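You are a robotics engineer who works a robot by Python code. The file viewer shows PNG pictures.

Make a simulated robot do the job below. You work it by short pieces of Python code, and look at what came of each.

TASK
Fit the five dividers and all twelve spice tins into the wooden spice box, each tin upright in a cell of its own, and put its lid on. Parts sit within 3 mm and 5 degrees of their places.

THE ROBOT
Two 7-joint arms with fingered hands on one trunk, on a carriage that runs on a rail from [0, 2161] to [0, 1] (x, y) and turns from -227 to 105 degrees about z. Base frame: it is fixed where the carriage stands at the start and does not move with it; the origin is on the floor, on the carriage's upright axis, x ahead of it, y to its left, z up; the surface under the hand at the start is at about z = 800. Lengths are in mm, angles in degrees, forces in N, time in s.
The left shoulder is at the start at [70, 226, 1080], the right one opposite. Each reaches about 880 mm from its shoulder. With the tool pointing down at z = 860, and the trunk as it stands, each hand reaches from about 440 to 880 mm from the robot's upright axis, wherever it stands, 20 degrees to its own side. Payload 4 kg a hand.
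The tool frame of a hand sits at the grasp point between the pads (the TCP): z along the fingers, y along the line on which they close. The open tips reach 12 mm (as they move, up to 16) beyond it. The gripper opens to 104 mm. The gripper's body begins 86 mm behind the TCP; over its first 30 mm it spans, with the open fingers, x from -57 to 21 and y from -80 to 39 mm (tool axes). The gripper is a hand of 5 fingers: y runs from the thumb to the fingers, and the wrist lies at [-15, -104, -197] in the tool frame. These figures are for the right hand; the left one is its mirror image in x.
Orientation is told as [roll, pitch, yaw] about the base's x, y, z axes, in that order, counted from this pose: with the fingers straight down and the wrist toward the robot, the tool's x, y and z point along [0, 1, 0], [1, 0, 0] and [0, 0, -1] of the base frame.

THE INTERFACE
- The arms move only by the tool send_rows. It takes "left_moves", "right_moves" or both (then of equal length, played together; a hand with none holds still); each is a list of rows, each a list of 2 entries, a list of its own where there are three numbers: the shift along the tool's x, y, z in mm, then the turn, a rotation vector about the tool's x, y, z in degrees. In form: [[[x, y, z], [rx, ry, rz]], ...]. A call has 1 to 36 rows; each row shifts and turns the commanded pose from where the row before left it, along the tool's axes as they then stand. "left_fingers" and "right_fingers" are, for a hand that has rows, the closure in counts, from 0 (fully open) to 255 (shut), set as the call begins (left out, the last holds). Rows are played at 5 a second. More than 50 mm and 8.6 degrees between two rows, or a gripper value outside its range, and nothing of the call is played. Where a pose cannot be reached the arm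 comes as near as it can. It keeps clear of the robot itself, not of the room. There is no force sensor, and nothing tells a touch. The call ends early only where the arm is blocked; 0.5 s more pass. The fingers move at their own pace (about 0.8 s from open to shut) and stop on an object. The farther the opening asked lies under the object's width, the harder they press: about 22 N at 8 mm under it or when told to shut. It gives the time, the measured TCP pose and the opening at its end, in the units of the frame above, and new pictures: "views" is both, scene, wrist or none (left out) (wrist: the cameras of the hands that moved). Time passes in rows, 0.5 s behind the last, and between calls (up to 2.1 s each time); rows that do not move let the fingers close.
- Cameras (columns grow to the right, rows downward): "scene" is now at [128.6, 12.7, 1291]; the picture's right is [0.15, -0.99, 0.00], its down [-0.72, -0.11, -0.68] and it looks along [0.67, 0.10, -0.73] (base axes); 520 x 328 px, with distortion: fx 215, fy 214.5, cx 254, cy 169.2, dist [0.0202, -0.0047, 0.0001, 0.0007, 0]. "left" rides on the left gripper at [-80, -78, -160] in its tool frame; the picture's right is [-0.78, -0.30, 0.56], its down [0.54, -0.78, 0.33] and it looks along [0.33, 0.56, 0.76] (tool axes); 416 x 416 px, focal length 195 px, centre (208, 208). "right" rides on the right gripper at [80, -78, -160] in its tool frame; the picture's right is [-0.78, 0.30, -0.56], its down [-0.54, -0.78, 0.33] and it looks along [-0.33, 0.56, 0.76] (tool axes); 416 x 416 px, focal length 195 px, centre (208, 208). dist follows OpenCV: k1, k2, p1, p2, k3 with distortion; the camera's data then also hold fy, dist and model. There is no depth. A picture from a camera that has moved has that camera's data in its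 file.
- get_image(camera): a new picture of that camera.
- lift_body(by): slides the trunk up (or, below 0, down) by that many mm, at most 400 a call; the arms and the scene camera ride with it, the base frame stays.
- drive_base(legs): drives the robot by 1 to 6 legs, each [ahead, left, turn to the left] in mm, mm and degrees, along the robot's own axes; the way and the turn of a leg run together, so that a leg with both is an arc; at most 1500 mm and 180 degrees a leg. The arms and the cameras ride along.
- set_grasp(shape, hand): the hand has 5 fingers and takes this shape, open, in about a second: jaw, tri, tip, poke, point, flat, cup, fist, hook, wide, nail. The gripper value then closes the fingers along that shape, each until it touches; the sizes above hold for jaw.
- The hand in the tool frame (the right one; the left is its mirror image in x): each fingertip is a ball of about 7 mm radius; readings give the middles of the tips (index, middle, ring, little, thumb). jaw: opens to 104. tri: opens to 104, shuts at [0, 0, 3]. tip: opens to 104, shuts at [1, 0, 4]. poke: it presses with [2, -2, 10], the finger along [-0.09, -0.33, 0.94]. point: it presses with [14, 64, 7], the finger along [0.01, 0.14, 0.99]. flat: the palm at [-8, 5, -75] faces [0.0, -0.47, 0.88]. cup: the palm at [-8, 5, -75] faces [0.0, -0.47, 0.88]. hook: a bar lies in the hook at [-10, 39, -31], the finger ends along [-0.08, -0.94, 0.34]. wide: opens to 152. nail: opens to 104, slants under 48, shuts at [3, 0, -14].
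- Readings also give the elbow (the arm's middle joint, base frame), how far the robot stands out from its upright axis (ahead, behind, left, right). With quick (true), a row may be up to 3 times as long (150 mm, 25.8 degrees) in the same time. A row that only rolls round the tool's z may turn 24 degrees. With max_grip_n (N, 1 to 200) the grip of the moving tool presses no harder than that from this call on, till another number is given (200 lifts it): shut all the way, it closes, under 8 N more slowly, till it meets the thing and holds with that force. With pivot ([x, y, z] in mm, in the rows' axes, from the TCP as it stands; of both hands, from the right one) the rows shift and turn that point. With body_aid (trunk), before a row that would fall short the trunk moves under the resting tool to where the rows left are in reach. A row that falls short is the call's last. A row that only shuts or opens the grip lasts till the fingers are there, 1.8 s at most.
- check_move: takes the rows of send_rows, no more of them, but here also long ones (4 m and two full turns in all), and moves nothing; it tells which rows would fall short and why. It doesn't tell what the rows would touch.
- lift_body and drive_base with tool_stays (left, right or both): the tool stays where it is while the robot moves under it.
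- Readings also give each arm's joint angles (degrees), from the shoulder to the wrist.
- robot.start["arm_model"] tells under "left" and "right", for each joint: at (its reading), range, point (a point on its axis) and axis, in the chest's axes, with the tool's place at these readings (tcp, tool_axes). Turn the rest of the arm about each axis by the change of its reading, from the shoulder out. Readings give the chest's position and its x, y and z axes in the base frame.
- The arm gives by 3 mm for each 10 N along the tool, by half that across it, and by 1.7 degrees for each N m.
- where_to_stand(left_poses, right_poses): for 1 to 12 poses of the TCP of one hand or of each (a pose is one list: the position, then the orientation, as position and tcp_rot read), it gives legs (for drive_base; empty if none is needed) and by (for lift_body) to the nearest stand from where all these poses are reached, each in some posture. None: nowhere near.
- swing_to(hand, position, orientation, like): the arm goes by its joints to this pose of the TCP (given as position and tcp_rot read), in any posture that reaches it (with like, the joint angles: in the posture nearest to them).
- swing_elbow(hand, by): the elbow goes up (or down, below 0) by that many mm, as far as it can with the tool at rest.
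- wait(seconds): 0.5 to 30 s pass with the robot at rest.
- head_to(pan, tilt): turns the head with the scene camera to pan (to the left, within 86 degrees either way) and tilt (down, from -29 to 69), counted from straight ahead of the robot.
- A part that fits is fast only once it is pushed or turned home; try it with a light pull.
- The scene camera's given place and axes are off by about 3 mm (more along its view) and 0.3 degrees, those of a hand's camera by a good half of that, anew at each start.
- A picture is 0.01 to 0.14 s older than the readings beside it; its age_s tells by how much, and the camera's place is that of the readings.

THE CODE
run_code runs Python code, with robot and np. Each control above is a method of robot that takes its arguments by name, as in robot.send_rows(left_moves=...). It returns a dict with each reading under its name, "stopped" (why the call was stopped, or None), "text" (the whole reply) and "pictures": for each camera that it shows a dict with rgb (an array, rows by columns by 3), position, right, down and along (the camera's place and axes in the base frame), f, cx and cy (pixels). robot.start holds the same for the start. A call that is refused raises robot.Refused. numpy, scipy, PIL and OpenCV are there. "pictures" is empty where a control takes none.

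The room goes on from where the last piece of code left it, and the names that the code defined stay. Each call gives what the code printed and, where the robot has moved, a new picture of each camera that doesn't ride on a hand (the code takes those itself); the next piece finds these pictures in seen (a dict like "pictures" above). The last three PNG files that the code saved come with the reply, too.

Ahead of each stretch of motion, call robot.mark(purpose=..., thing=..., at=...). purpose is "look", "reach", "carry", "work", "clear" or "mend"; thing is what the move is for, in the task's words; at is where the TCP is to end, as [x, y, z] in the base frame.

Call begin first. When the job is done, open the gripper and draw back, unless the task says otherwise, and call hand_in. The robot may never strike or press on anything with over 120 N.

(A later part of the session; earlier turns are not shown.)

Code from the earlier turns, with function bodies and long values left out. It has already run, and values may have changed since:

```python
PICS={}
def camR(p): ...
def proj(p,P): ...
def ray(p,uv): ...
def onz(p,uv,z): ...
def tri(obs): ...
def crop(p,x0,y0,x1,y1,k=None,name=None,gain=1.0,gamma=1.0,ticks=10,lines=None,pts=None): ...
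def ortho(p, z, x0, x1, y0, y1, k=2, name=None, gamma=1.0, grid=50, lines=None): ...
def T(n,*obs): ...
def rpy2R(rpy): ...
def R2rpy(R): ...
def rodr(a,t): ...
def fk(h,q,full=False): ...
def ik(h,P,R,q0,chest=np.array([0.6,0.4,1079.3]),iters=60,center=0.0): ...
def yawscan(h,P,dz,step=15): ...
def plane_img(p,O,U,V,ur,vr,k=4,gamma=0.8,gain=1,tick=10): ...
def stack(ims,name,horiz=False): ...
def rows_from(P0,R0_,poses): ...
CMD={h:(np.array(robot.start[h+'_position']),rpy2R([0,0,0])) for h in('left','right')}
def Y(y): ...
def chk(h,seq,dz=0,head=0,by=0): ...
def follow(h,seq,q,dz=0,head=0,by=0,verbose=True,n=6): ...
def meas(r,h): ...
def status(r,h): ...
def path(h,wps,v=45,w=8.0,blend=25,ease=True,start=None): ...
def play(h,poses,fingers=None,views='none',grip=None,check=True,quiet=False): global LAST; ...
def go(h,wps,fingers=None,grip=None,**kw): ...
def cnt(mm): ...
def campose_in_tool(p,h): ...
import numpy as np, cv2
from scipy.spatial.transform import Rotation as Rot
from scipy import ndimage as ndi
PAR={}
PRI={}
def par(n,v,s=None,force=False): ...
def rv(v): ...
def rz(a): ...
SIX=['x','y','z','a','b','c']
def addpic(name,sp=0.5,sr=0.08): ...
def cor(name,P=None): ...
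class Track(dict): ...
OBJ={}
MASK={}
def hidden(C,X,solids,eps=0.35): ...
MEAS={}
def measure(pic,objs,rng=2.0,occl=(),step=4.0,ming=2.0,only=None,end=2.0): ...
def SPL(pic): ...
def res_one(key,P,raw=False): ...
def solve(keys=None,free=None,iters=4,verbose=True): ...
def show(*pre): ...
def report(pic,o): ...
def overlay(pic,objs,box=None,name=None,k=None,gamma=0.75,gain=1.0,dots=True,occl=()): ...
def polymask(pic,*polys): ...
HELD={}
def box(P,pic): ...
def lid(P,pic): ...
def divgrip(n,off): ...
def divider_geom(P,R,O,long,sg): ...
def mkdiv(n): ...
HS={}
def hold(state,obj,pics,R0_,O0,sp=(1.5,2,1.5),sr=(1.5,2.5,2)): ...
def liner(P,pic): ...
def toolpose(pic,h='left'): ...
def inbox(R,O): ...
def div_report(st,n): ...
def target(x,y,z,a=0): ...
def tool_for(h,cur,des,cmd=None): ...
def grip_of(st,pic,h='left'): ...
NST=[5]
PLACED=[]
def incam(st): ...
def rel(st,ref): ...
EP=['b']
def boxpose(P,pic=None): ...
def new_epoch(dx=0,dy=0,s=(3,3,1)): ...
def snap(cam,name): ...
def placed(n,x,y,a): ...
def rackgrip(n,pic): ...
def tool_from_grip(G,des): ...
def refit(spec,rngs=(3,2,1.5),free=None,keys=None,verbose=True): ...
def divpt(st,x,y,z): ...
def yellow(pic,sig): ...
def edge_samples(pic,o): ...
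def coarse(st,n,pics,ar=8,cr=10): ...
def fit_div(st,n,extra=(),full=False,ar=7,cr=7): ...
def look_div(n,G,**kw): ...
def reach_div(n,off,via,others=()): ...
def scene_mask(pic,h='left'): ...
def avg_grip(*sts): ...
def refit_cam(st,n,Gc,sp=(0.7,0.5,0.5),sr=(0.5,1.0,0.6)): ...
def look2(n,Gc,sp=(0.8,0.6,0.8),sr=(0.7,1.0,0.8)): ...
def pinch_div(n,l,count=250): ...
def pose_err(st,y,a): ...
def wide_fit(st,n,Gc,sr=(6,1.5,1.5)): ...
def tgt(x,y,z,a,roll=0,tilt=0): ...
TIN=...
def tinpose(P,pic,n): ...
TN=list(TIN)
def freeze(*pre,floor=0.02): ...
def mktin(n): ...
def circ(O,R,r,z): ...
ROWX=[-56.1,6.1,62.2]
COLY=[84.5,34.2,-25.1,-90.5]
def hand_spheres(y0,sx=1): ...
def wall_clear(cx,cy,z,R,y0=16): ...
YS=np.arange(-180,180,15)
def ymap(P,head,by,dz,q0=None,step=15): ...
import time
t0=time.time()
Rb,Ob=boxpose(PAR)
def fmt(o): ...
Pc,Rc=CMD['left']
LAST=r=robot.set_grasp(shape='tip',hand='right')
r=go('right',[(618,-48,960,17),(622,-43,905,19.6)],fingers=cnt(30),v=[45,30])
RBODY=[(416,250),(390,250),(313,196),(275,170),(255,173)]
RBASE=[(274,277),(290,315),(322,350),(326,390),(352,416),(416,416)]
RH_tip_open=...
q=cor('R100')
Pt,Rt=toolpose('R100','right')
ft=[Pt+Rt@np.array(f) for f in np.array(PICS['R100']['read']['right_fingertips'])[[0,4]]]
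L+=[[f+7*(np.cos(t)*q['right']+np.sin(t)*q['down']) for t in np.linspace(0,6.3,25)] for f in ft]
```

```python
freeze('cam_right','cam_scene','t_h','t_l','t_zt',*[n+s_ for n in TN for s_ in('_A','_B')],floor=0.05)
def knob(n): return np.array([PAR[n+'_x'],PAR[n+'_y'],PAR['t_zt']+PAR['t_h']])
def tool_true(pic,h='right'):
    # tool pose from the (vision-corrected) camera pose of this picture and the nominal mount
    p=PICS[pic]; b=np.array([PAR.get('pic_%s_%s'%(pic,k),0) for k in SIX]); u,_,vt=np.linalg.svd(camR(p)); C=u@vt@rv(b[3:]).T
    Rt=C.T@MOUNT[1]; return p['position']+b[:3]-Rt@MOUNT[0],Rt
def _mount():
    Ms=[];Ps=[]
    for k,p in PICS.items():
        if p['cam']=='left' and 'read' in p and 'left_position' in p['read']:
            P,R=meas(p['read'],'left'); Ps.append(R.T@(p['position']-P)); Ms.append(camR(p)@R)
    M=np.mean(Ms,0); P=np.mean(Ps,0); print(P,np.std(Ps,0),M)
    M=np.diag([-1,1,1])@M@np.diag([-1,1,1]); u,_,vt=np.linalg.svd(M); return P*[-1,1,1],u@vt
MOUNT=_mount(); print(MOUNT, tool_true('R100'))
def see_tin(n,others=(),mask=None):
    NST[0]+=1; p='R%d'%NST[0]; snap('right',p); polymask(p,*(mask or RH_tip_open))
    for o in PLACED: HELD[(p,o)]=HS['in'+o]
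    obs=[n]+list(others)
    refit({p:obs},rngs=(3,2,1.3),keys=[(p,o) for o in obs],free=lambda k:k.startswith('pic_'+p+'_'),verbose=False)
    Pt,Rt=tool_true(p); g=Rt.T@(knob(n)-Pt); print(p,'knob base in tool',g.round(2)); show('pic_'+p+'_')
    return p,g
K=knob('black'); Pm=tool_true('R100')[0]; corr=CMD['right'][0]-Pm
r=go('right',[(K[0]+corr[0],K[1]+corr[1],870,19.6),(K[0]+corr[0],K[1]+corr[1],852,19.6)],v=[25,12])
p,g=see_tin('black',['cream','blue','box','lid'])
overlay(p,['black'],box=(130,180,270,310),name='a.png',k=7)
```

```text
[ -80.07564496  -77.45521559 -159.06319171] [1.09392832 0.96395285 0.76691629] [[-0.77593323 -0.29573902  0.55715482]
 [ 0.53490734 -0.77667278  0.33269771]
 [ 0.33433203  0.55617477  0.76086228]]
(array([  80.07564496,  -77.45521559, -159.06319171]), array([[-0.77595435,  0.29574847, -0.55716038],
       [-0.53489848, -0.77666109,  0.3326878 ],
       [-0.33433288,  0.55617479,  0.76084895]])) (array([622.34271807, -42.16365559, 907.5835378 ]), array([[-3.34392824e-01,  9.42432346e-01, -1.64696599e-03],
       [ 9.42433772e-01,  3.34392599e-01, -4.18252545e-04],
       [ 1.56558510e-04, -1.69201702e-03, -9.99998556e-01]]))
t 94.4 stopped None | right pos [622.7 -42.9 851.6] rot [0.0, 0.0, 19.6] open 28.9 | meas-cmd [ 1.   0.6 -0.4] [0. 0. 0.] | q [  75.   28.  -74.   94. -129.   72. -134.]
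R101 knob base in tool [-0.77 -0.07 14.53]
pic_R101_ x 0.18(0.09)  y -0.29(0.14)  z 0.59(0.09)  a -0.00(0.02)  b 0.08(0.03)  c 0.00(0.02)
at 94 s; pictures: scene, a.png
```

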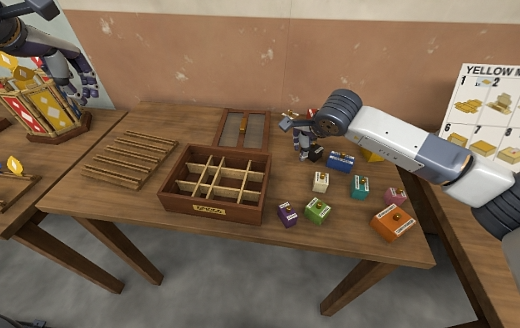

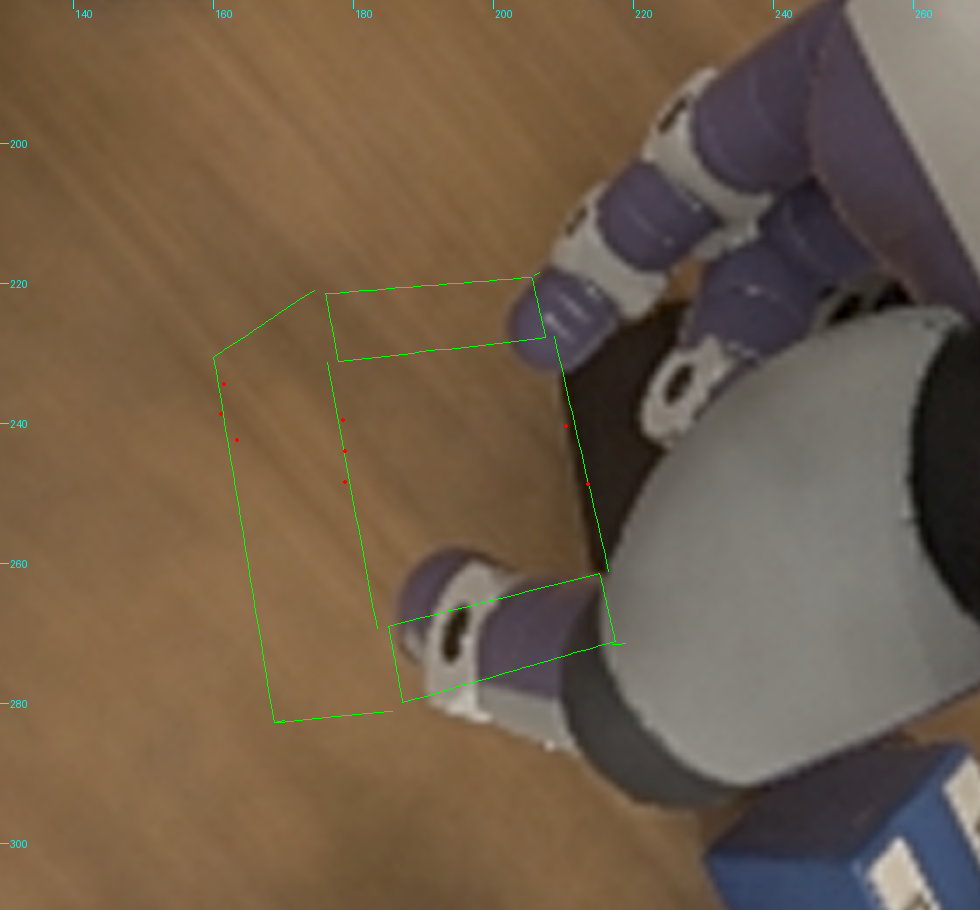

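```python
snap('scene','S101')
stack([crop(PICS['S100'],270,110,400,200,k=7,gamma=0.7),crop(PICS['S101'],270,110,400,200,k=7,gamma=0.7)],'a.png')
crop(PICS['R101'],0,0,416,416,k=3,name='b.png',ticks=20,gamma=0.75)
print(LAST['text'])
```

```text
t: 94.4
left_position: [497.7, 438.7, 1059.0]
left_tcp_rot: [-0.3, 0.1, 10.1]
left_opening: 16.0
left_shape: tri
left_fingertips: [[-9.5, 14.8, 4.0], [8.4, 14.6, 4.1], [25.2, -7.7, -55.0], [36.5, -7.9, -61.8], [-0.4, -14.7, 2.7]]
left_joint angles: [142.9, 80.0, -117.2, 107.1, 84.2, -81.5, 35.6]
left_elbow: [123.4, 556.0, 1137.1]
right_position: [622.7, -42.9, 851.6]
right_tcp_rot: [0.0, 0.0, 19.6]
right_opening: 28.9
right_shape: tip
right_fingertips: [[0.1, 22.7, 4.6], [-8.7, -3.8, -46.9], [-25.1, -7.4, -55.1], [-36.5, -8.2, -60.9], [-0.4, -23.1, 3.3]]
right_joint angles: [74.6, 27.8, -74.2, 94.1, -129.1, 72.5, -134.2]
right_elbow: [370.2, -366.4, 1003.1]
right joints allow a turn about the tool's z of: [140.0, -30.0]
trunk travel left (down, up): [-575.0, 365.0]
robot x, y, heading: [-1.4, 4.3, 0.1]
stands out: [670.0, 228.0, 2380.0, 439.0]
chest position: [0.6, -0.4, 1079.5]
chest axes: [[1.0, 0.0, 0.0], [0.0, 1.0, 0.0], [0.0, 0.0, 1.0]]
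head pan, tilt: [8.7, 47.1]
at 94 s; pictures: a.png, b.png
```

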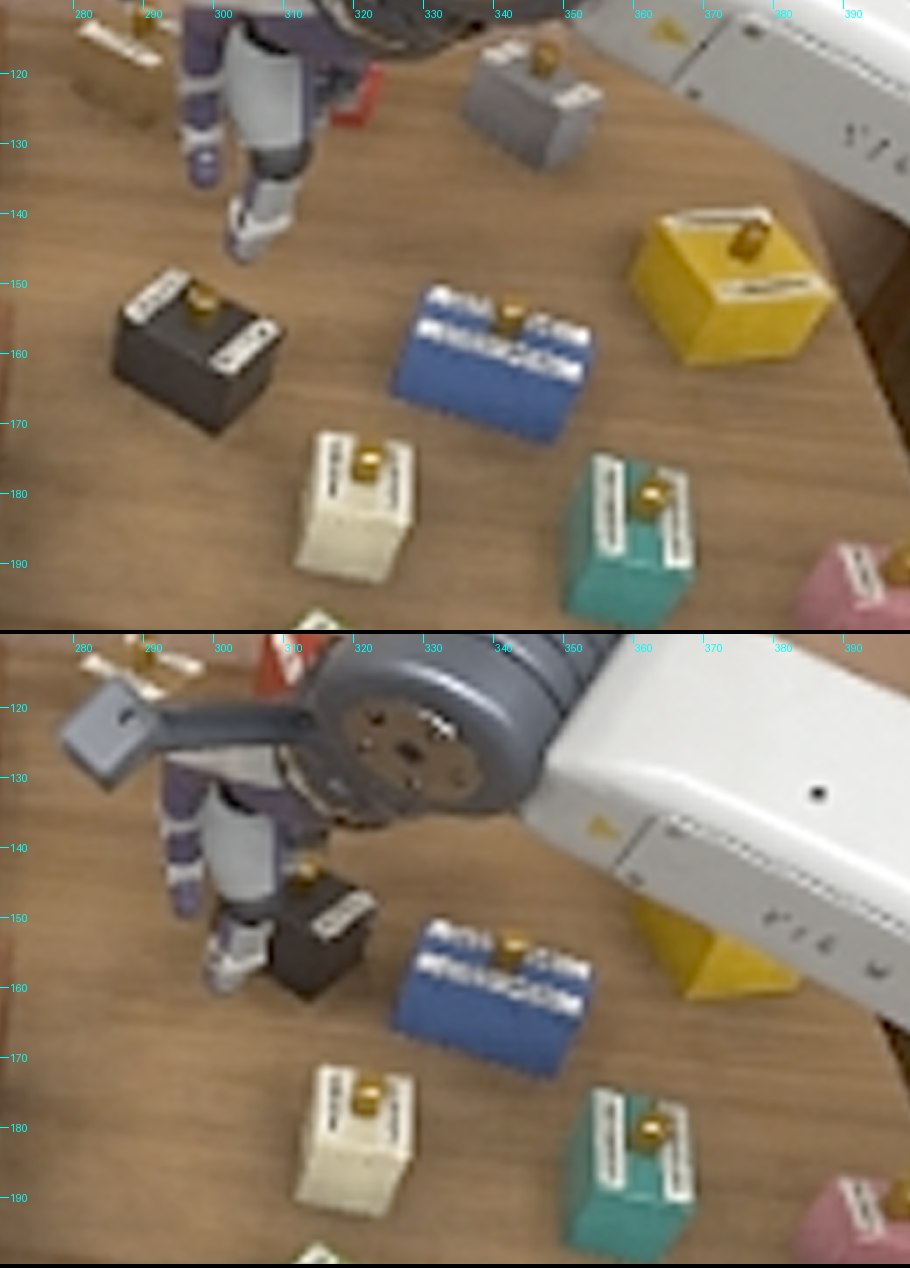

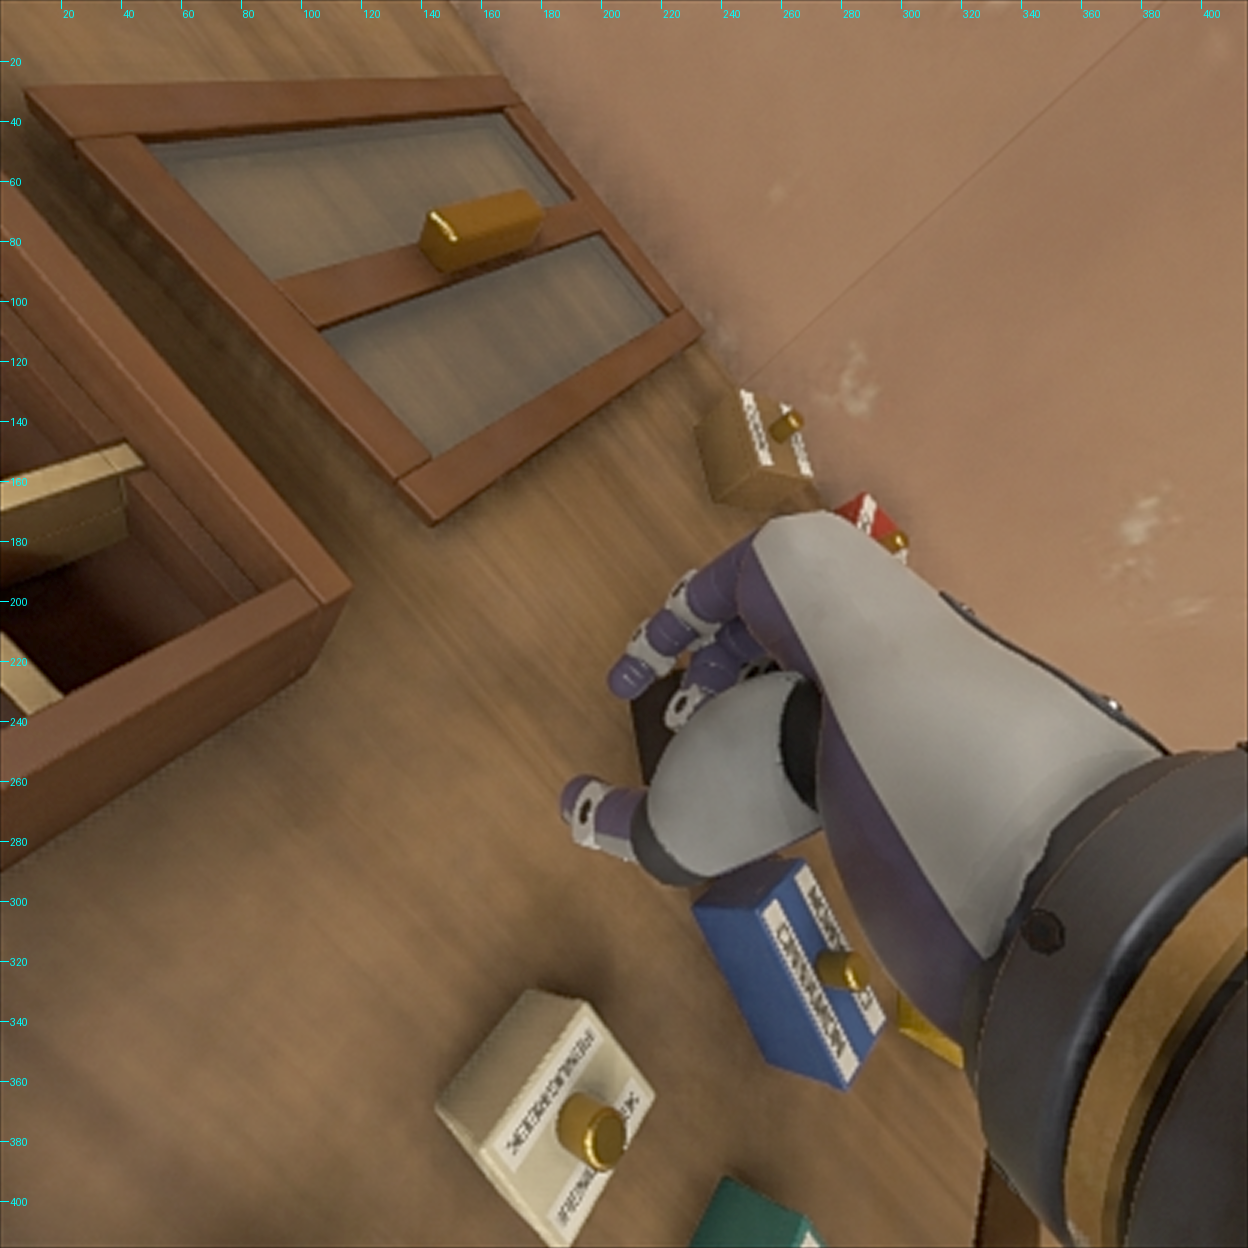

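```python
MOUNT=(np.array([80,-78,-160.]),MOUNT[1])
d=onz(cor('S101'),(313.5,161.5),800)-onz(cor('S100'),(300.3,171.5),800); print(d)
def relocate(n,dx,dy,da=0):
    for k in [k for k in MEAS if k[1]==n]: MEAS.pop(k)
    par(n+'_x',PAR[n+'_x']+dx,4,True);par(n+'_y',PAR[n+'_y']+dy,4,True);par(n+'_a',PAR[n+'_a']+da,4,True)
relocate('black',d[0],d[1])
scene_mask('S101','right')
polymask('S101',[(292,110),(330,110),(330,137),(314,141),(309,141),(308,156),(303,162),(293,152)])
refit({'S101':['box','cream','teal','green','purple','blue']},rngs=(1.5,),keys=[('S101',o) for o in ['box','cream','teal','green','purple','blue']],free=lambda k:k.startswith('pic_S101'),verbose=False)
refit({'S101':['black'],'R101':['black']},rngs=(2,1.5,1.3),keys=[('S101','black'),('R101','black')],free=lambda k:k in('black_x','black_y','black_a'))
show('black_')
stack([overlay('S101',['black'],box=(290,130,340,175),k=12),overlay('R101',['black'],box=(190,195,270,290),k=7)],'a.png',True)
```

```text
[ 50.49009384 -41.33734832   0.        ]
N 7 chi/N 0.04 step 0.211
N 7 chi/N 0.03 step 0.000
N 7 chi/N 0.04 step 0.000
black_ x 672.99(0.43)  y -86.50(0.48)  a 52.90(1.80)  A 58.33(0.13)  B 40.26(0.16)
at 94 s; pictures: a.png
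```

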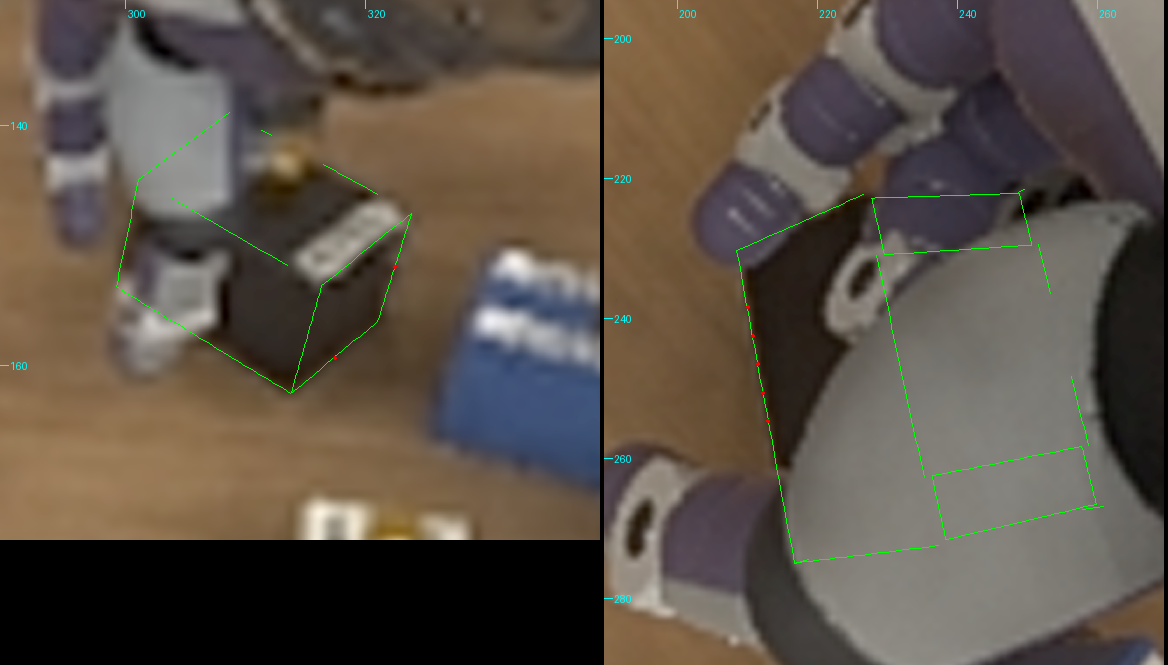

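```python
def see_tin(n,others=(),mask=None,free_tin=True):
    NST[0]+=1; p='R%d'%NST[0]; snap('right',p); polymask(p,*(mask or RH_tip_open))
    for o in PLACED: HELD[(p,o)]=HS['in'+o]
    obs=[n]+list(others)
    for k in 'xya': PRI[n+'_'+k]=(PAR[n+'_'+k],1.5)
    refit({p:obs},rngs=(3,2,1.3),keys=[(p,o) for o in obs if o[0]!='~'],free=lambda k:k.startswith('pic_'+p+'_') or k in(n+'_x',n+'_y',n+'_a'),verbose=False)
    Pt,Rt=tool_true(p); g=Rt.T@(knob(n)-Pt); print(p,'knob base in tool',g.round(2)); show(n+'_','pic_'+p+'_'); report(p,n)
    return p,g
K=knob('black')
robot.mark(purpose='mend',thing='black spice tin',at=[float(K[0]),float(K[1]),851.])
Pc=CMD['right'][0]
r=go('right',[(Pc[0],Pc[1],876,19.6),(K[0]-1,K[1]-0.5,880,18)],v=[25,35])
p,g=see_tin('black',['cream','blue','box','lid'])
overlay(p,['black'],box=(130,180,270,310),name='a.png',k=7)
```

```text
t 95.8 stopped None | right pos [671.4 -87.8 879.8] rot [0.1, 0.1, 17.9] open 28.9 | meas-cmd [-0.6 -0.8 -0.2] [ 0.06  0.13 -0.1 ] | q [  78.   29.  -72.   85. -123.   70. -143.]
R102 knob base in tool [ 0.14  2.09 41.14]
black_ x 672.73(0.11)  y -86.55(0.10)  a 52.20(0.26)  A 58.33(0.13)  B 40.26(0.16)
pic_R102_ x -1.07(0.18)  y 0.38(0.14)  z 0.59(0.11)  a -0.08(0.03)  b 0.05(0.05)  c -0.04(0.02)
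R102 black lo+1:-0.22/5 li+1:0.29/6 le+1+1:-0.23/1 le+1-1:0.02/1 ty+1:0.36/7 by+1:-0.14/11 v+1+1:0.13/2 lo-1:0.23/2 li-1:-0.38/2 le-1+1:0.14/1 ty-1:-0.10/5 v-1+1:-0.05/2
at 96 s; pictures: scene, a.png
```

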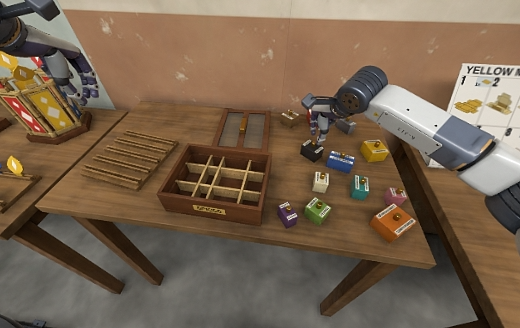

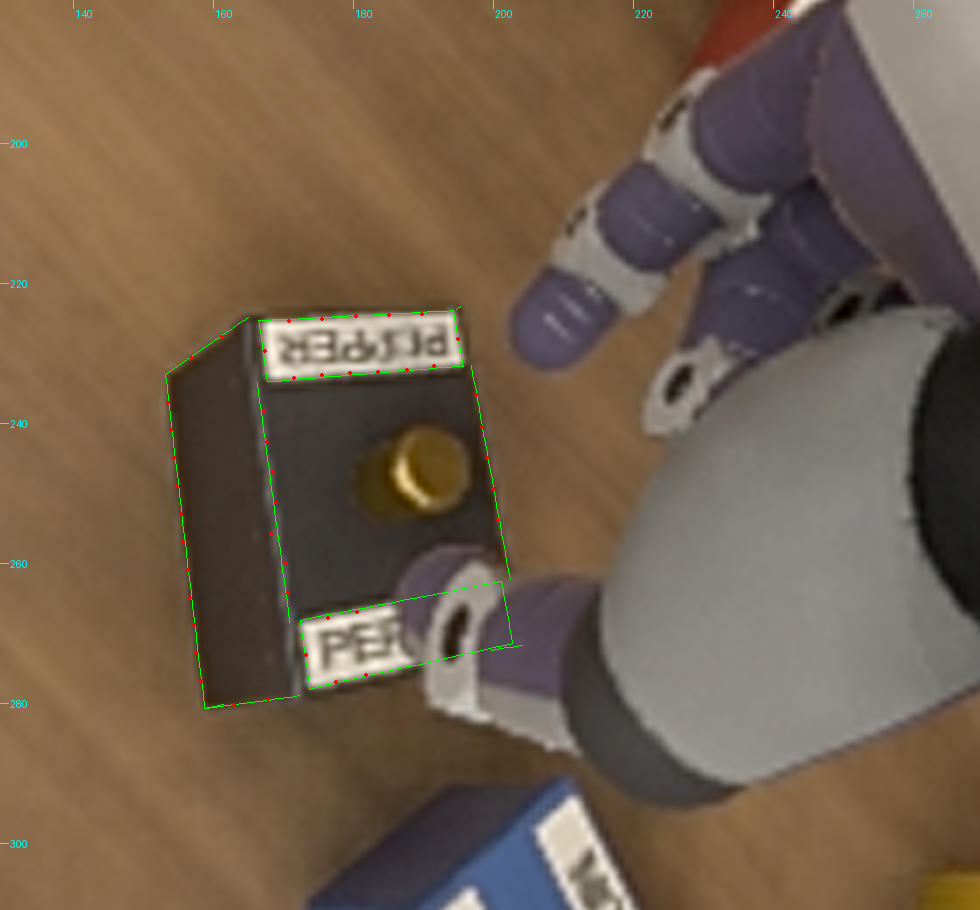

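```python
GZ=12.3   # tin top below TCP at the grasp
RH_tip_shut=[RBODY+[(221,196),(203,222),(197,234),(200,241),(194,250),(190,262),(194,274),(212,282),(226,290),(240,286)]+RBASE]
def down_to(n,g):
    Pc,Rc=CMD['right']; d=Rc@np.array([g[0],g[1],0]); dz=Rc[:,2]*(g[2]-GZ)
    return go('right',[(Pc+d+dz*0.45,Rc),(Pc+d+dz,Rc)],v=[18,12])
def pinch_tin(n,g,count=236):
    Pc,Rc=CMD['right']; d=Rc@np.array([g[0],g[1],np.clip(g[2]-GZ,-2,2)])
    if np.linalg.norm(d)<0.9: d=d*0
    r=play('right',[(Pc+d,Rc)]*2,fingers=count); print(r['right_fingertips'])
    return r
robot.mark(purpose='reach',thing='black spice tin',at=[672.7,-86.5,851.5])
r=down_to('black',g)
p,g=see_tin('black',['cream','blue','box','lid'])
if np.abs(g[:2]).max()<2.5 and len(MEAS[(p,'black')])>6:
    r=pinch_tin('black',g)
    snap('right','R104'); NST[0]=104
    stack([overlay(p,['black'],box=(140,190,260,300),k=6),crop(PICS['R104'],140,190,260,300,k=6,gamma=0.75)],'a.png',True)
else: overlay(p,['black'],box=(100,150,300,330),k=5,name='a.png')
```

```text
t 97.0 stopped None | right pos [673.1 -86.2 852.8] rot [0.0, 0.0, 17.9] open 29.1 | meas-cmd [-0.8  0.   1.6] [ 0.   0.  -0.1] | q [  76.   29.  -73.   84. -125.   68. -143.]
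R103 knob base in tool [-0.41 -0.86 13.76]
black_ x 672.55(0.12)  y -86.62(0.11)  a 51.68(0.33)  A 58.33(0.13)  B 40.26(0.16)
pic_R103_ x -0.44(0.17)  y -0.67(0.14)  z -0.67(0.12)  a -0.09(0.03)  b -0.01(0.05)  c 0.05(0.02)
R103 black lo+1:-0.17/5 li+1:0.43/5 le+1+1:-0.12/1 ty+1:0.41/8 by+1:-0.09/12 v+1+1:0.12/3 ty-1:-0.26/4 v-1+1:-0.06/3
t 97.8 stopped None | right pos [673.9 -87.9 852.4] rot [-0.1, -0.3, 17.9] open 9.2 | meas-cmd [ 0.7 -1.   2.7] [-0.   -0.32 -0.1 ] | q [  76.   29.  -73.   84. -125.   67. -143.]
[[1.0, 8.3, 3.8], [-8.6, -3.5, -47.9], [-24.7, -6.6, -56.6], [-35.6, -8.4, -63.0], [-0.2, -13.8, 2.4]]
at 98 s; pictures: scene, a.png
```

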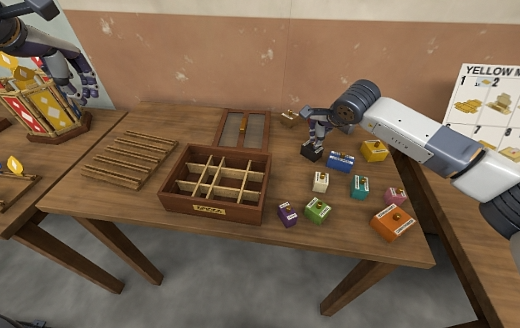

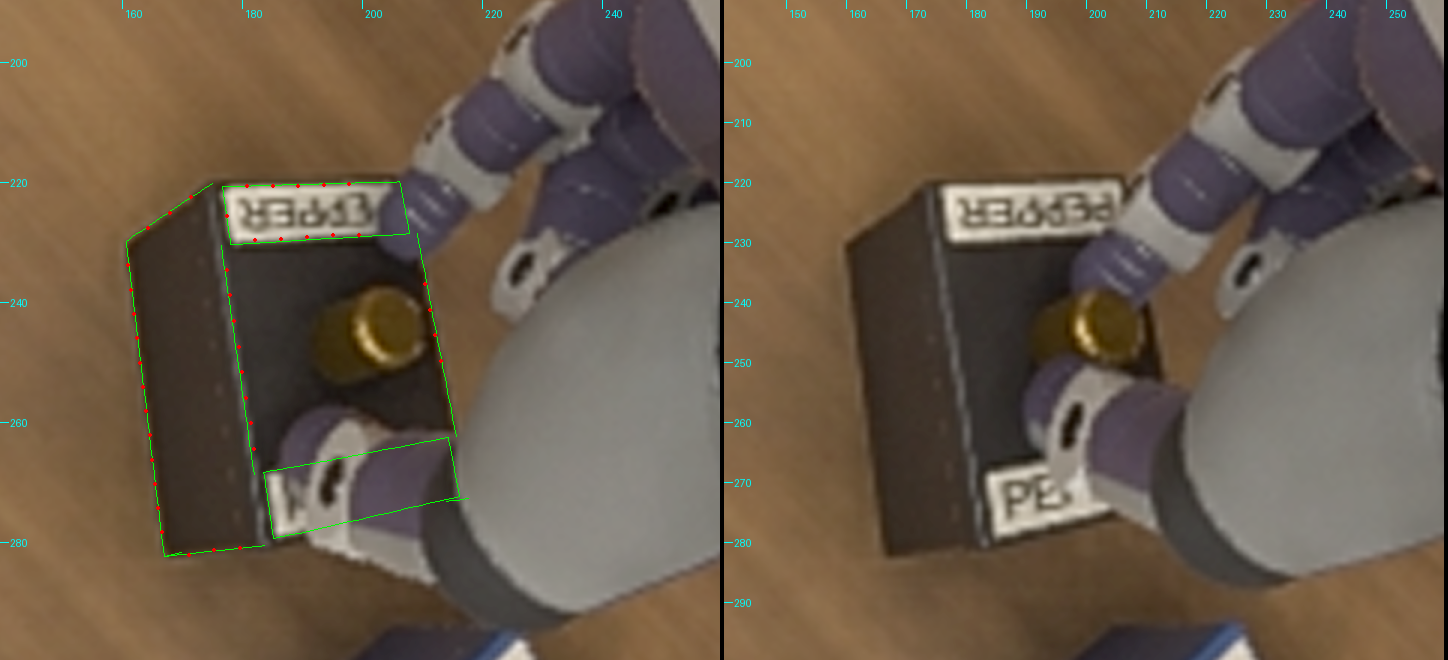

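```python
RH_tip_shut=[RBODY+[(222,198),(207,220),(197,233),(191,243),(189,258),(194,270),(212,279),(222,287),(238,286)]+RBASE]
_GR={}
def grads(pic,sig):
    if (pic,sig) not in _GR:
        a=np.sqrt(PICS[pic]['rgb'].astype(float)); a=ndi.gaussian_filter(a,(sig,sig,0))
        _GR[(pic,sig)]=(np.gradient(a,axis=1),np.gradient(a,axis=0))
    return _GR[(pic,sig)]
def coarse_tin(st,n,p,cr=14,tr=6):
    R0_,O0=HS[st](PAR); q=cor(p); E,S=OBJ[n](PAR,p); S=S+OBJ['box'](PAR,p)[1]; X=[];Bv=[];Tg=[]
    for e,(A,B,op) in E.items():
        if 'skip' in op: continue
        m=max(2,int(np.linalg.norm(B-A)/2.5)); x=A+((np.arange(m)+0.5)/m)[:,None]*(B-A); x=x[~hidden(q['position'],x,S)]
        X.append(x);Bv.append(np.tile(op.get('bright',np.zeros(3)),(len(x),1)));Tg.append(np.tile((B-A)/np.linalg.norm(B-A),(len(x),1)))
    X,Bv,Tg=map(np.concatenate,(X,Bv,Tg)); uv=proj(q,X); ok=~MASK[p][uv[:,1].round().astype(int),uv[:,0].round().astype(int)]
    X,Bv,Tg=X[ok],Bv[ok],Tg[ok]; piv=np.array([0,0,8.]); Xl=(X-O0)@R0_-piv; Tl=Tg@R0_; Bl=Bv@R0_; signed=np.abs(Bv).sum(1)>0
    gx,gy=grads(p,1.0); best=(-1,)
    for a in np.arange(-tr,tr+.1,3):
     for b in np.arange(-tr,tr+.1,3):
      for c in np.arange(-cr,cr+.1,2):
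        Rr=R0_@rv([a,b,c]); Xw=O0+R0_@piv+Xl@Rr.T; uv=proj(q,Xw); tg=proj(q,Xw+0.1*Tl@Rr.T)-uv; tg/=np.linalg.norm(tg,axis=1,keepdims=True); nr=np.c_[-tg[:,1],tg[:,0]]
        sg=np.sign(((proj(q,Xw+0.1*Bl@Rr.T)-uv)*nr).sum(1))
        for du,dv in [(i,j) for i in(-1.5,0,1.5) for j in(-1.5,0,1.5)]:
            iu=(uv[:,0]+du).round().astype(int);iv=(uv[:,1]+dv).round().astype(int)
            g=gx[iv,iu]*nr[:,:1]+gy[iv,iu]*nr[:,1:]
            sc=np.where(signed,np.clip(g.mean(1)*sg,-1,1),np.minimum(np.sqrt((g**2).mean(1))*1.5,0.8)).sum()
            if sc>best[0]: best=(sc,a,b,c,du,dv)
    _,a,b,c,du,dv=best
    dO=piv-rv([a,b,c])@piv+R0_.T@(du*q['right']+dv*q['down'])*0.95
    for k,v in zip(SIX,list(dO)+[a,b,c]): PAR['h%s_%s'%(st,k)]+=v
    return np.round(best,1)
INBOX=[]
def cell(n):
    row,col=TIN[n][5:]; return ROWX[row],COLY[col]
def tin_report(st,n):
    R,O=inbox(*HS[st](PAR)); cx,cy=cell(n); e=Rot.from_matrix(R).as_euler('xyz',degrees=True); bot=O+R@[0,0,-PAR['t_h']]
    yaw=(e[2]+90)%180-90
    cs=np.array([bot+R@[s*PAR[n+'_A']/2,t*PAR[n+'_B']/2,0] for s in(1,-1) for t in(1,-1)])
    hx,hy=ROWW[TIN[n][5]]/2,COLW[TIN[n][6]]/2
    gaps=np.array([cs[:,0].min()-(cx-hx),cx+hx-cs[:,0].max(),cs[:,1].min()-(cy-hy),cy+hy-cs[:,1].max()])
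    print(st,n,'top off',(O-[cx,cy,0]).round(1),'bottom off',(bot-[cx,cy,0]).round(1),'up',np.degrees(R[:2,2]).round(1),'yaw %.1f'%yaw,'gaps near/far/right/left',gaps.round(1))
    return gaps,bot[2],yaw
ROWW=[50.5,62,38.4];COLW=[56.2,32.3,74.6,44.2]
def look_tin(n,Gc,cr=12,tr=6,pic=True,sr=(4,4,8)):
    NST[0]+=1; st=str(NST[0]); p='R'+st
    assert p not in PICS
    snap('right',p); polymask(p,*RH_tip_shut)
    for o in PLACED+INBOX: HELD[(p,o)]=HS['in'+o]
    q=cor(p);C=camR(q); hold(st,n,[p],C.T@Gc[0],q['position']+C.T@Gc[1])
    obs=['box','liner']+PLACED; occ=['~'+o for o in INBOX+[n]]
    PRI.update({'pic_%s_%s'%(p,k):(0,1.2 if k in 'xyz' else 0.12) for k in SIX})
    refit({p:obs+occ},rngs=(3.5,2,1.3),free=lambda k:k.startswith('pic_'+p+'_'),keys=[(p,o) for o in obs],verbose=False)
    q=cor(p);C=camR(q); hold(st,n,[p],C.T@Gc[0],q['position']+C.T@Gc[1],sp=(1.2,1.2,1.0),sr=sr)
    cs=coarse_tin(st,n,p,cr,tr)
    for rng in(2.5,1.8,1.3):
        measure(p,[n],rng=rng,occl=['box']+PLACED+INBOX,ming=1.5,step=3,end=1.5); solve(keys=[(p,n)],free=lambda k:k.startswith('h'+st+'_'),verbose=False)
    print('coarse',cs); show('h'+st+'_','pic_'+p+'_'); report(p,n)
    res=tin_report(st,n)
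    if pic: overlay(p,[n,'box']+PLACED,box=(110,160,290,330),k=5,name='t%d.png'%(NST[0]%3),gain=1.15,occl=INBOX)
    return st,res
def camgrip(st):
    q=cor('R'+st); R,O=HS[st](PAR); C=camR(q); return C@R,C@(O-q['position'])
def table_grip(n,p):
    q=cor(p); C=camR(q); R,O=tinpose(PAR,p,n); return C@R,C@(O-q['position'])
def tin_target(n,z,Rcur):
    R,O=target(*cell(n),z,0)
    if (R.T@Rcur)[0,0]<0: R=R@rz(180)
    return R,O
def carry_tin(n,p,place_yaw,via=(),ztop=922):
    R,O=tinpose(PAR,p,n); Pc,Rc=CMD['right']; y0=R2rpy(Rc)[2]
    Rt,Ot=tin_target(n,ztop,rz(place_yaw-y0)@R)
    Pt,Rtt=tool_true(p); Pd,Rd=tool_for('right',(R,O),(Rt,Ot),cmd=(Pt,Rc)); print('place pose',Pd.round(1),R2rpy(Rd).round(1))
    robot.mark(purpose='carry',thing=n+' spice tin',at=[float(Pd[0]),float(Pd[1]),863.])
    wps=[(Pc+[0,0,22],Rc),(Pc+[0,0,68],Rc)]+list(via)+[(Pd+[0,0,8],Rd),(Pd,Rd)]
    return go('right',wps,v=[14,32]+[42]*len(via)+[42,16],w=7.5)
Gc=table_grip('black',p)
r=carry_tin('black',p,-35); print(r['right_fingertips'])
st,res=look_tin('black',Gc)
```

```text
place pose [492.9  75.2 935.8] [  0.    0.  -35.2]
t 100.8 stopped None | right pos [493.5  74.3 935.5] rot [-0.2, 0.0, -35.4] open 7.9 | meas-cmd [ 0.6 -0.9 -0.3] [-0.16  0.12 -0.18] | q [  99.   -1.  -90.   93. -111.  112.  -56.]
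[[1.0, 8.3, 3.8], [-9.2, -3.2, -52.8], [-25.3, -5.9, -60.1], [-35.5, -8.0, -65.6], [0.1, -14.9, 3.0]]
coarse [71.3  3.   3.  -2.  -1.5  0. ]
h105_ x 0.19(0.09)  y 2.03(0.27)  z -1.10(0.53)  a 2.00(0.33)  b 2.11(0.52)  c -1.38(0.31)
pic_R105_ x 0.96(0.30)  y 0.64(0.26)  z -0.67(0.08)  a 0.06(0.05)  b 0.29(0.07)  c -0.10(0.02)
R105 black lo+1:-0.49/7 li+1:0.17/5 le+1+1:0.02/2 ty+1:-0.56/10 by+1:0.10/16 v+1+1:-0.08/5 lo-1:0.01/4 li-1:-0.81/2 le-1+1:0.05/2
105 black top off [  2.9   2.4 921.5] bottom off [  1.3   3.8 882.3] up [ 2.2 -2. ] yaw -1.5 gaps near/far/right/left [ 2.6 -0.   5.  -2.6]
at 101 s; pictures: scene, t0.png
```

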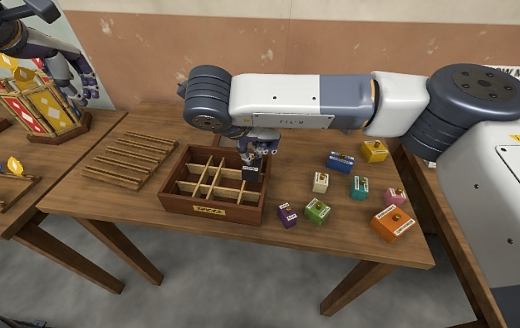

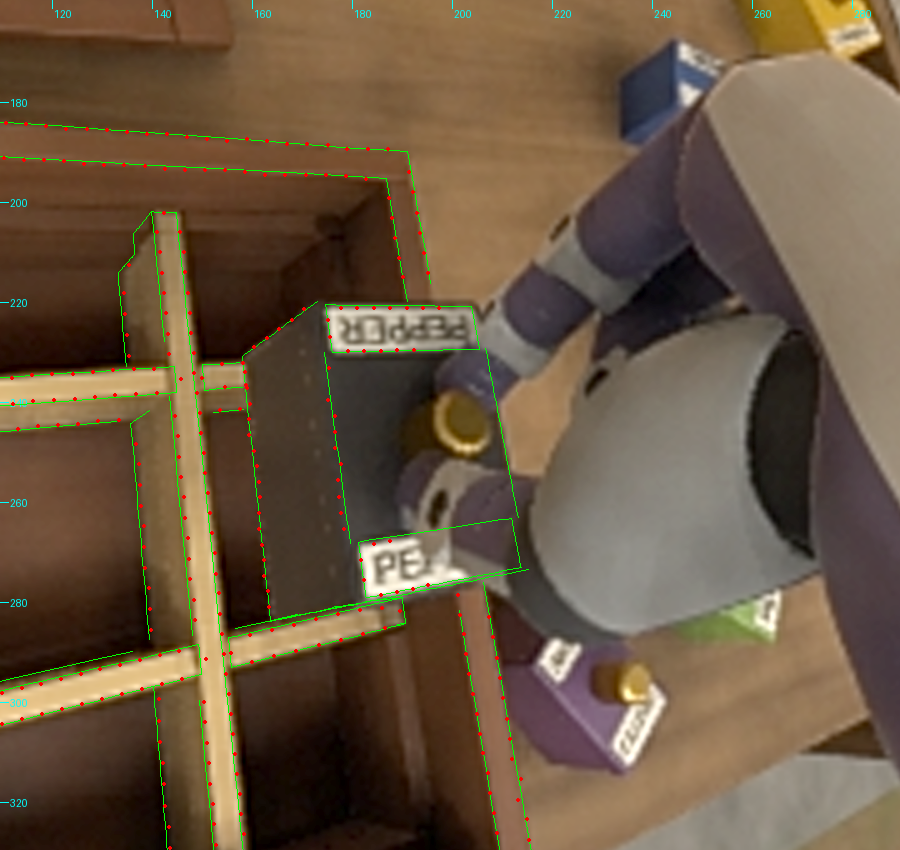

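```python
def align_tin(n,st,z,v=14,gain=1.0):
    cur=HS[st](PAR); des=tin_target(n,z,cur[0])
    if gain<1:
        e=Rot.from_matrix(cur[0]@des[0].T).as_rotvec(degrees=True); des=(rv([e[0]*(1-gain),e[1]*(1-gain),0])@des[0],des[1]+ (rv([e[0]*(1-gain),e[1]*(1-gain),0])@[0,0,1]-np.array([0,0,1]))*PAR['t_h']*0.8)
    return tool_for('right',cur,des)
r=go('right',[align_tin('black',st,891)],v=14,w=4); print(r['right_fingertips'])
st,res=look_tin('black',camgrip(st),cr=6,tr=3)
```

```text
t 102.1 stopped None | right pos [490.   72.6 905.2] rot [-0.7, -2.8, -33.8] open 7.3 | meas-cmd [ 0.5 -0.7 -0. ] [-0.11  0.29 -0.17] | q [ 100.   -2.  -96.   95. -112.  108.  -53.]
[[1.0, 8.3, 3.8], [-9.4, -3.3, -50.1], [-24.7, -7.4, -58.0], [-37.3, -8.1, -63.5], [0.1, -14.9, 3.0]]
coarse [84.3  3.   0.   2.  -1.5  0. ]
h106_ x 0.27(0.10)  y 0.90(0.22)  z -0.46(0.40)  a 3.59(0.28)  b -1.47(0.43)  c 0.84(0.31)
pic_R106_ x 1.11(0.23)  y 1.36(0.20)  z 0.65(0.07)  a 0.15(0.05)  b 0.16(0.06)  c -0.01(0.02)
R106 black lo+1:0.01/8 li+1:0.02/5 le+1+1:-0.09/2 ty+1:-0.79/9 by+1:-0.01/16 v+1+1:0.01/4 lo-1:0.16/4 li-1:-0.71/2 le-1+1:-0.01/2 v-1+1:0.37/5
106 black top off [-1.000e-01  1.700e+00  8.901e+02] bottom off [7.000e-01 4.300e+00 8.509e+02] up [-1.2 -3.8] yaw 0.9 gaps near/far/right/left [ 2.3  0.8  5.8 -2.7]
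at 102 s; pictures: scene, t1.png
```

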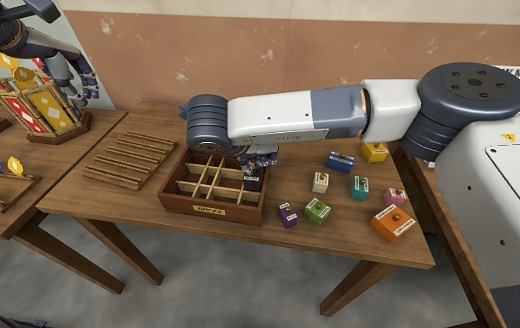

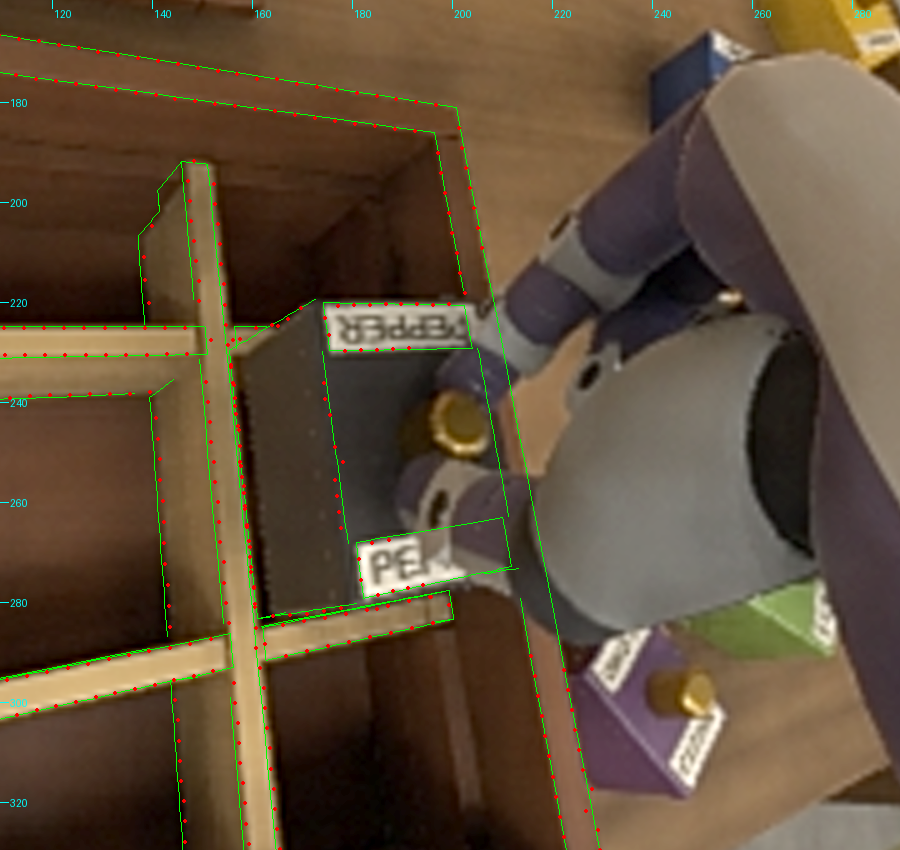

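```python
def fit_top(st,n,Gc,sp=(0.7,0.7,0.5),sr=(0.7,0.7,4),coarse=False):
    p='R'+st; q=cor(p);C=camR(q); hold(st,n,[p],C.T@Gc[0],q['position']+C.T@Gc[1],sp=sp,sr=sr)
    if coarse: print('coarse',coarse_tin(st,n,p,10,0))
    for rng in(2.5,1.8,1.3):
        measure(p,[n],rng=rng,occl=['box']+PLACED+INBOX,ming=1.5,step=3,end=1.5,only=lambda o,e:e[0] in 'lt'); solve(keys=[(p,n)],free=lambda k:k.startswith('h'+st+'_'),verbose=False)
    show('h'+st+'_'); report(p,n)
    return tin_report(st,n)
res=fit_top(st,'black',camgrip('105'))
stack([overlay('R'+st,['black','box']+PLACED,box=(130,200,240,300),k=6,gain=1.5),crop(PICS['R'+st],130,200,240,300,k=6,gain=1.5,gamma=0.6)],'a.png',True)
```

```text
h106_ x 0.29(0.09)  y 0.40(0.23)  z -0.04(0.36)  a -0.23(0.66)  b -0.40(0.49)  c 0.15(0.31)
R106 black lo+1:-0.01/8 li+1:0.07/5 le+1+1:-0.06/2 ty+1:-0.77/9 lo-1:0.05/4 li-1:-0.89/2 le-1+1:-0.02/2
106 black top off [-1.000e-01  1.200e+00  8.905e+02] bottom off [1.000e-01 1.100e+00 8.513e+02] up [-0.2  0.1] yaw 0.3 gaps near/far/right/left [1.8 1.7 3.  0.7]
at 102 s; pictures: a.png
```

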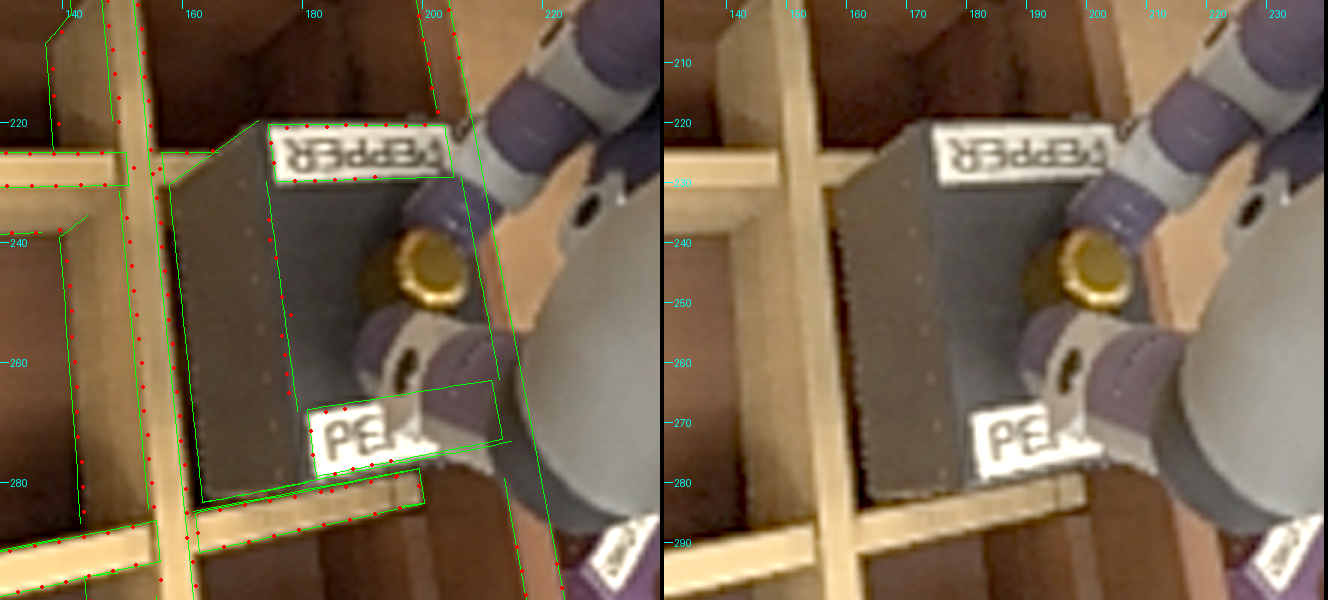

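```python
ZSEAT=PAR['b_fz']+PAR['t_h']
def insert_tin(n,st,lift=0.0):
    Gc=camgrip(st); cur=HS[st](PAR); z0=cur[1][2]
    T_=lambda z:tool_for('right',cur,(rz(np.degrees(np.arctan2(*(tin_target(n,z,cur[0])[0]@cur[0].T)[1::-1,0])))@cur[0],tin_target(n,z,cur[0])[1]+(cur[0][:,2]*[1,1,0])*PAR['t_h']*0.8))
    r=play('right',[T_(z0-1),T_(z0-5),T_(min(z0-9,883)),T_(878)])
    st2=quick(n,Gc)
    return st2
def quick(n,Gc,pic=True,**kw):
    NST[0]+=1; st=str(NST[0]); p='R'+st
    snap('right',p); polymask(p,*RH_tip_shut)
    for o in PLACED+INBOX: HELD[(p,o)]=HS['in'+o]
    q=cor(p);C=camR(q); hold(st,n,[p],C.T@Gc[0],q['position']+C.T@Gc[1])
    obs=['box','liner']+PLACED; occ=['~'+o for o in INBOX+[n]]
    PRI.update({'pic_%s_%s'%(p,k):(0,1.2 if k in 'xyz' else 0.12) for k in SIX})
    refit({p:obs+occ},rngs=(3.5,2,1.3),free=lambda k:k.startswith('pic_'+p+'_'),keys=[(p,o) for o in obs],verbose=False)
    show('pic_'+p+'_'); fit_top(st,n,Gc,**kw)
    if pic: overlay(p,[n,'box']+PLACED,box=(120,180,270,320),k=5,name='t%d.png'%(NST[0]%3),gain=1.2,occl=INBOX)
    return st
def unchanged(st,n,tol=1.3):
    g=np.array([PAR['h%s_%s'%(st,k)] for k in SIX]); r=res_one(('R'+st,n),PAR,True)
    ok=np.abs(g[:3]).max()<tol and np.abs(g[3:5]).max()<1.5 and abs(g[5])<3.5 and len(r)>=12 and np.median(np.abs(r))<0.45
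    print('unchanged',ok,len(r),np.median(np.abs(r)).round(2)); return ok
def seat_tin(n,st,above=0.0):
    cur=HS[st](PAR); Pc,Rc=CMD['right']; dz=ZSEAT+above-cur[1][2]
    c=tin_target(n,0,cur[0])[1]-cur[1]; d=np.r_[c[:2]*0.7,0]
    return go('right',[(Pc+d+[0,0,dz*0.8],Rc),(Pc+d+[0,0,dz],Rc)],v=[12,5])
st=insert_tin('black',st)
if unchanged(st,'black'):
    r=seat_tin('black',st,0.5); st=quick('black',camgrip(st))
```

```text
t 103.3 stopped None | right pos [488.1  70.7 893.4] rot [-0.6, -2.7, -33.8] open 7.4 | meas-cmd [-1.4 -1.5  0.7] [0.03 0.32 0.09] | q [  98.   -2.  -97.   96. -113.  108.  -52.]
pic_R107_ x 1.65(0.21)  y 0.37(0.18)  z 0.13(0.07)  a 0.11(0.05)  b 0.14(0.06)  c -0.12(0.02)
h107_ x 1.19(0.15)  y 0.36(0.31)  z -0.49(0.39)  a -0.03(0.68)  b 0.83(0.54)  c -0.75(0.57)
R107 black lo+1:-0.18/6 li+1:0.16/5 le+1+1:0.77/1 ty+1:-0.27/7 lo-1:0.28/4 li-1:-0.04/2 le-1+1:0.02/2
107 black top off [-1.500e+00  2.000e-01  8.777e+02] bottom off [-2.000e+00  2.000e-01  8.384e+02] up [0.7 0. ] yaw -0.5 gaps near/far/right/left [-0.3  3.7  1.9  1.5]
unchanged True 27 0.25
t 104.8 stopped None | right pos [491.2  71.8 866.5] rot [-0.7, -2.7, -33.8] open 9.9 | meas-cmd [ 0.7 -0.2  0.9] [-0.05  0.37  0.09] | q [  94.   -2.  -97.   96. -117.  109.  -52.]
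pic_R108_ x -0.61(0.17)  y -0.55(0.15)  z 0.20(0.07)  a 0.23(0.04)  b 0.10(0.05)  c -0.09(0.02)
h108_ x 1.19(0.11)  y -0.30(0.24)  z 0.05(0.39)  a 0.16(0.66)  b 0.55(0.48)  c -0.09(0.31)
R108 black lo+1:-0.14/8 li+1:0.27/6 le+1+1:-0.02/2 ty+1:0.42/10 lo-1:0.06/3 li-1:-0.75/2 le-1+1:0.05/2
108 black top off [1.500e+00 1.000e-01 8.503e+02] bottom off [7.00e-01 1.00e-01 8.11e+02] up [ 1.1 -0.1] yaw -0.6 gaps near/far/right/left [2.4 0.9 1.8 1.5]
at 105 s; pictures: scene, t2.png, t0.png
```

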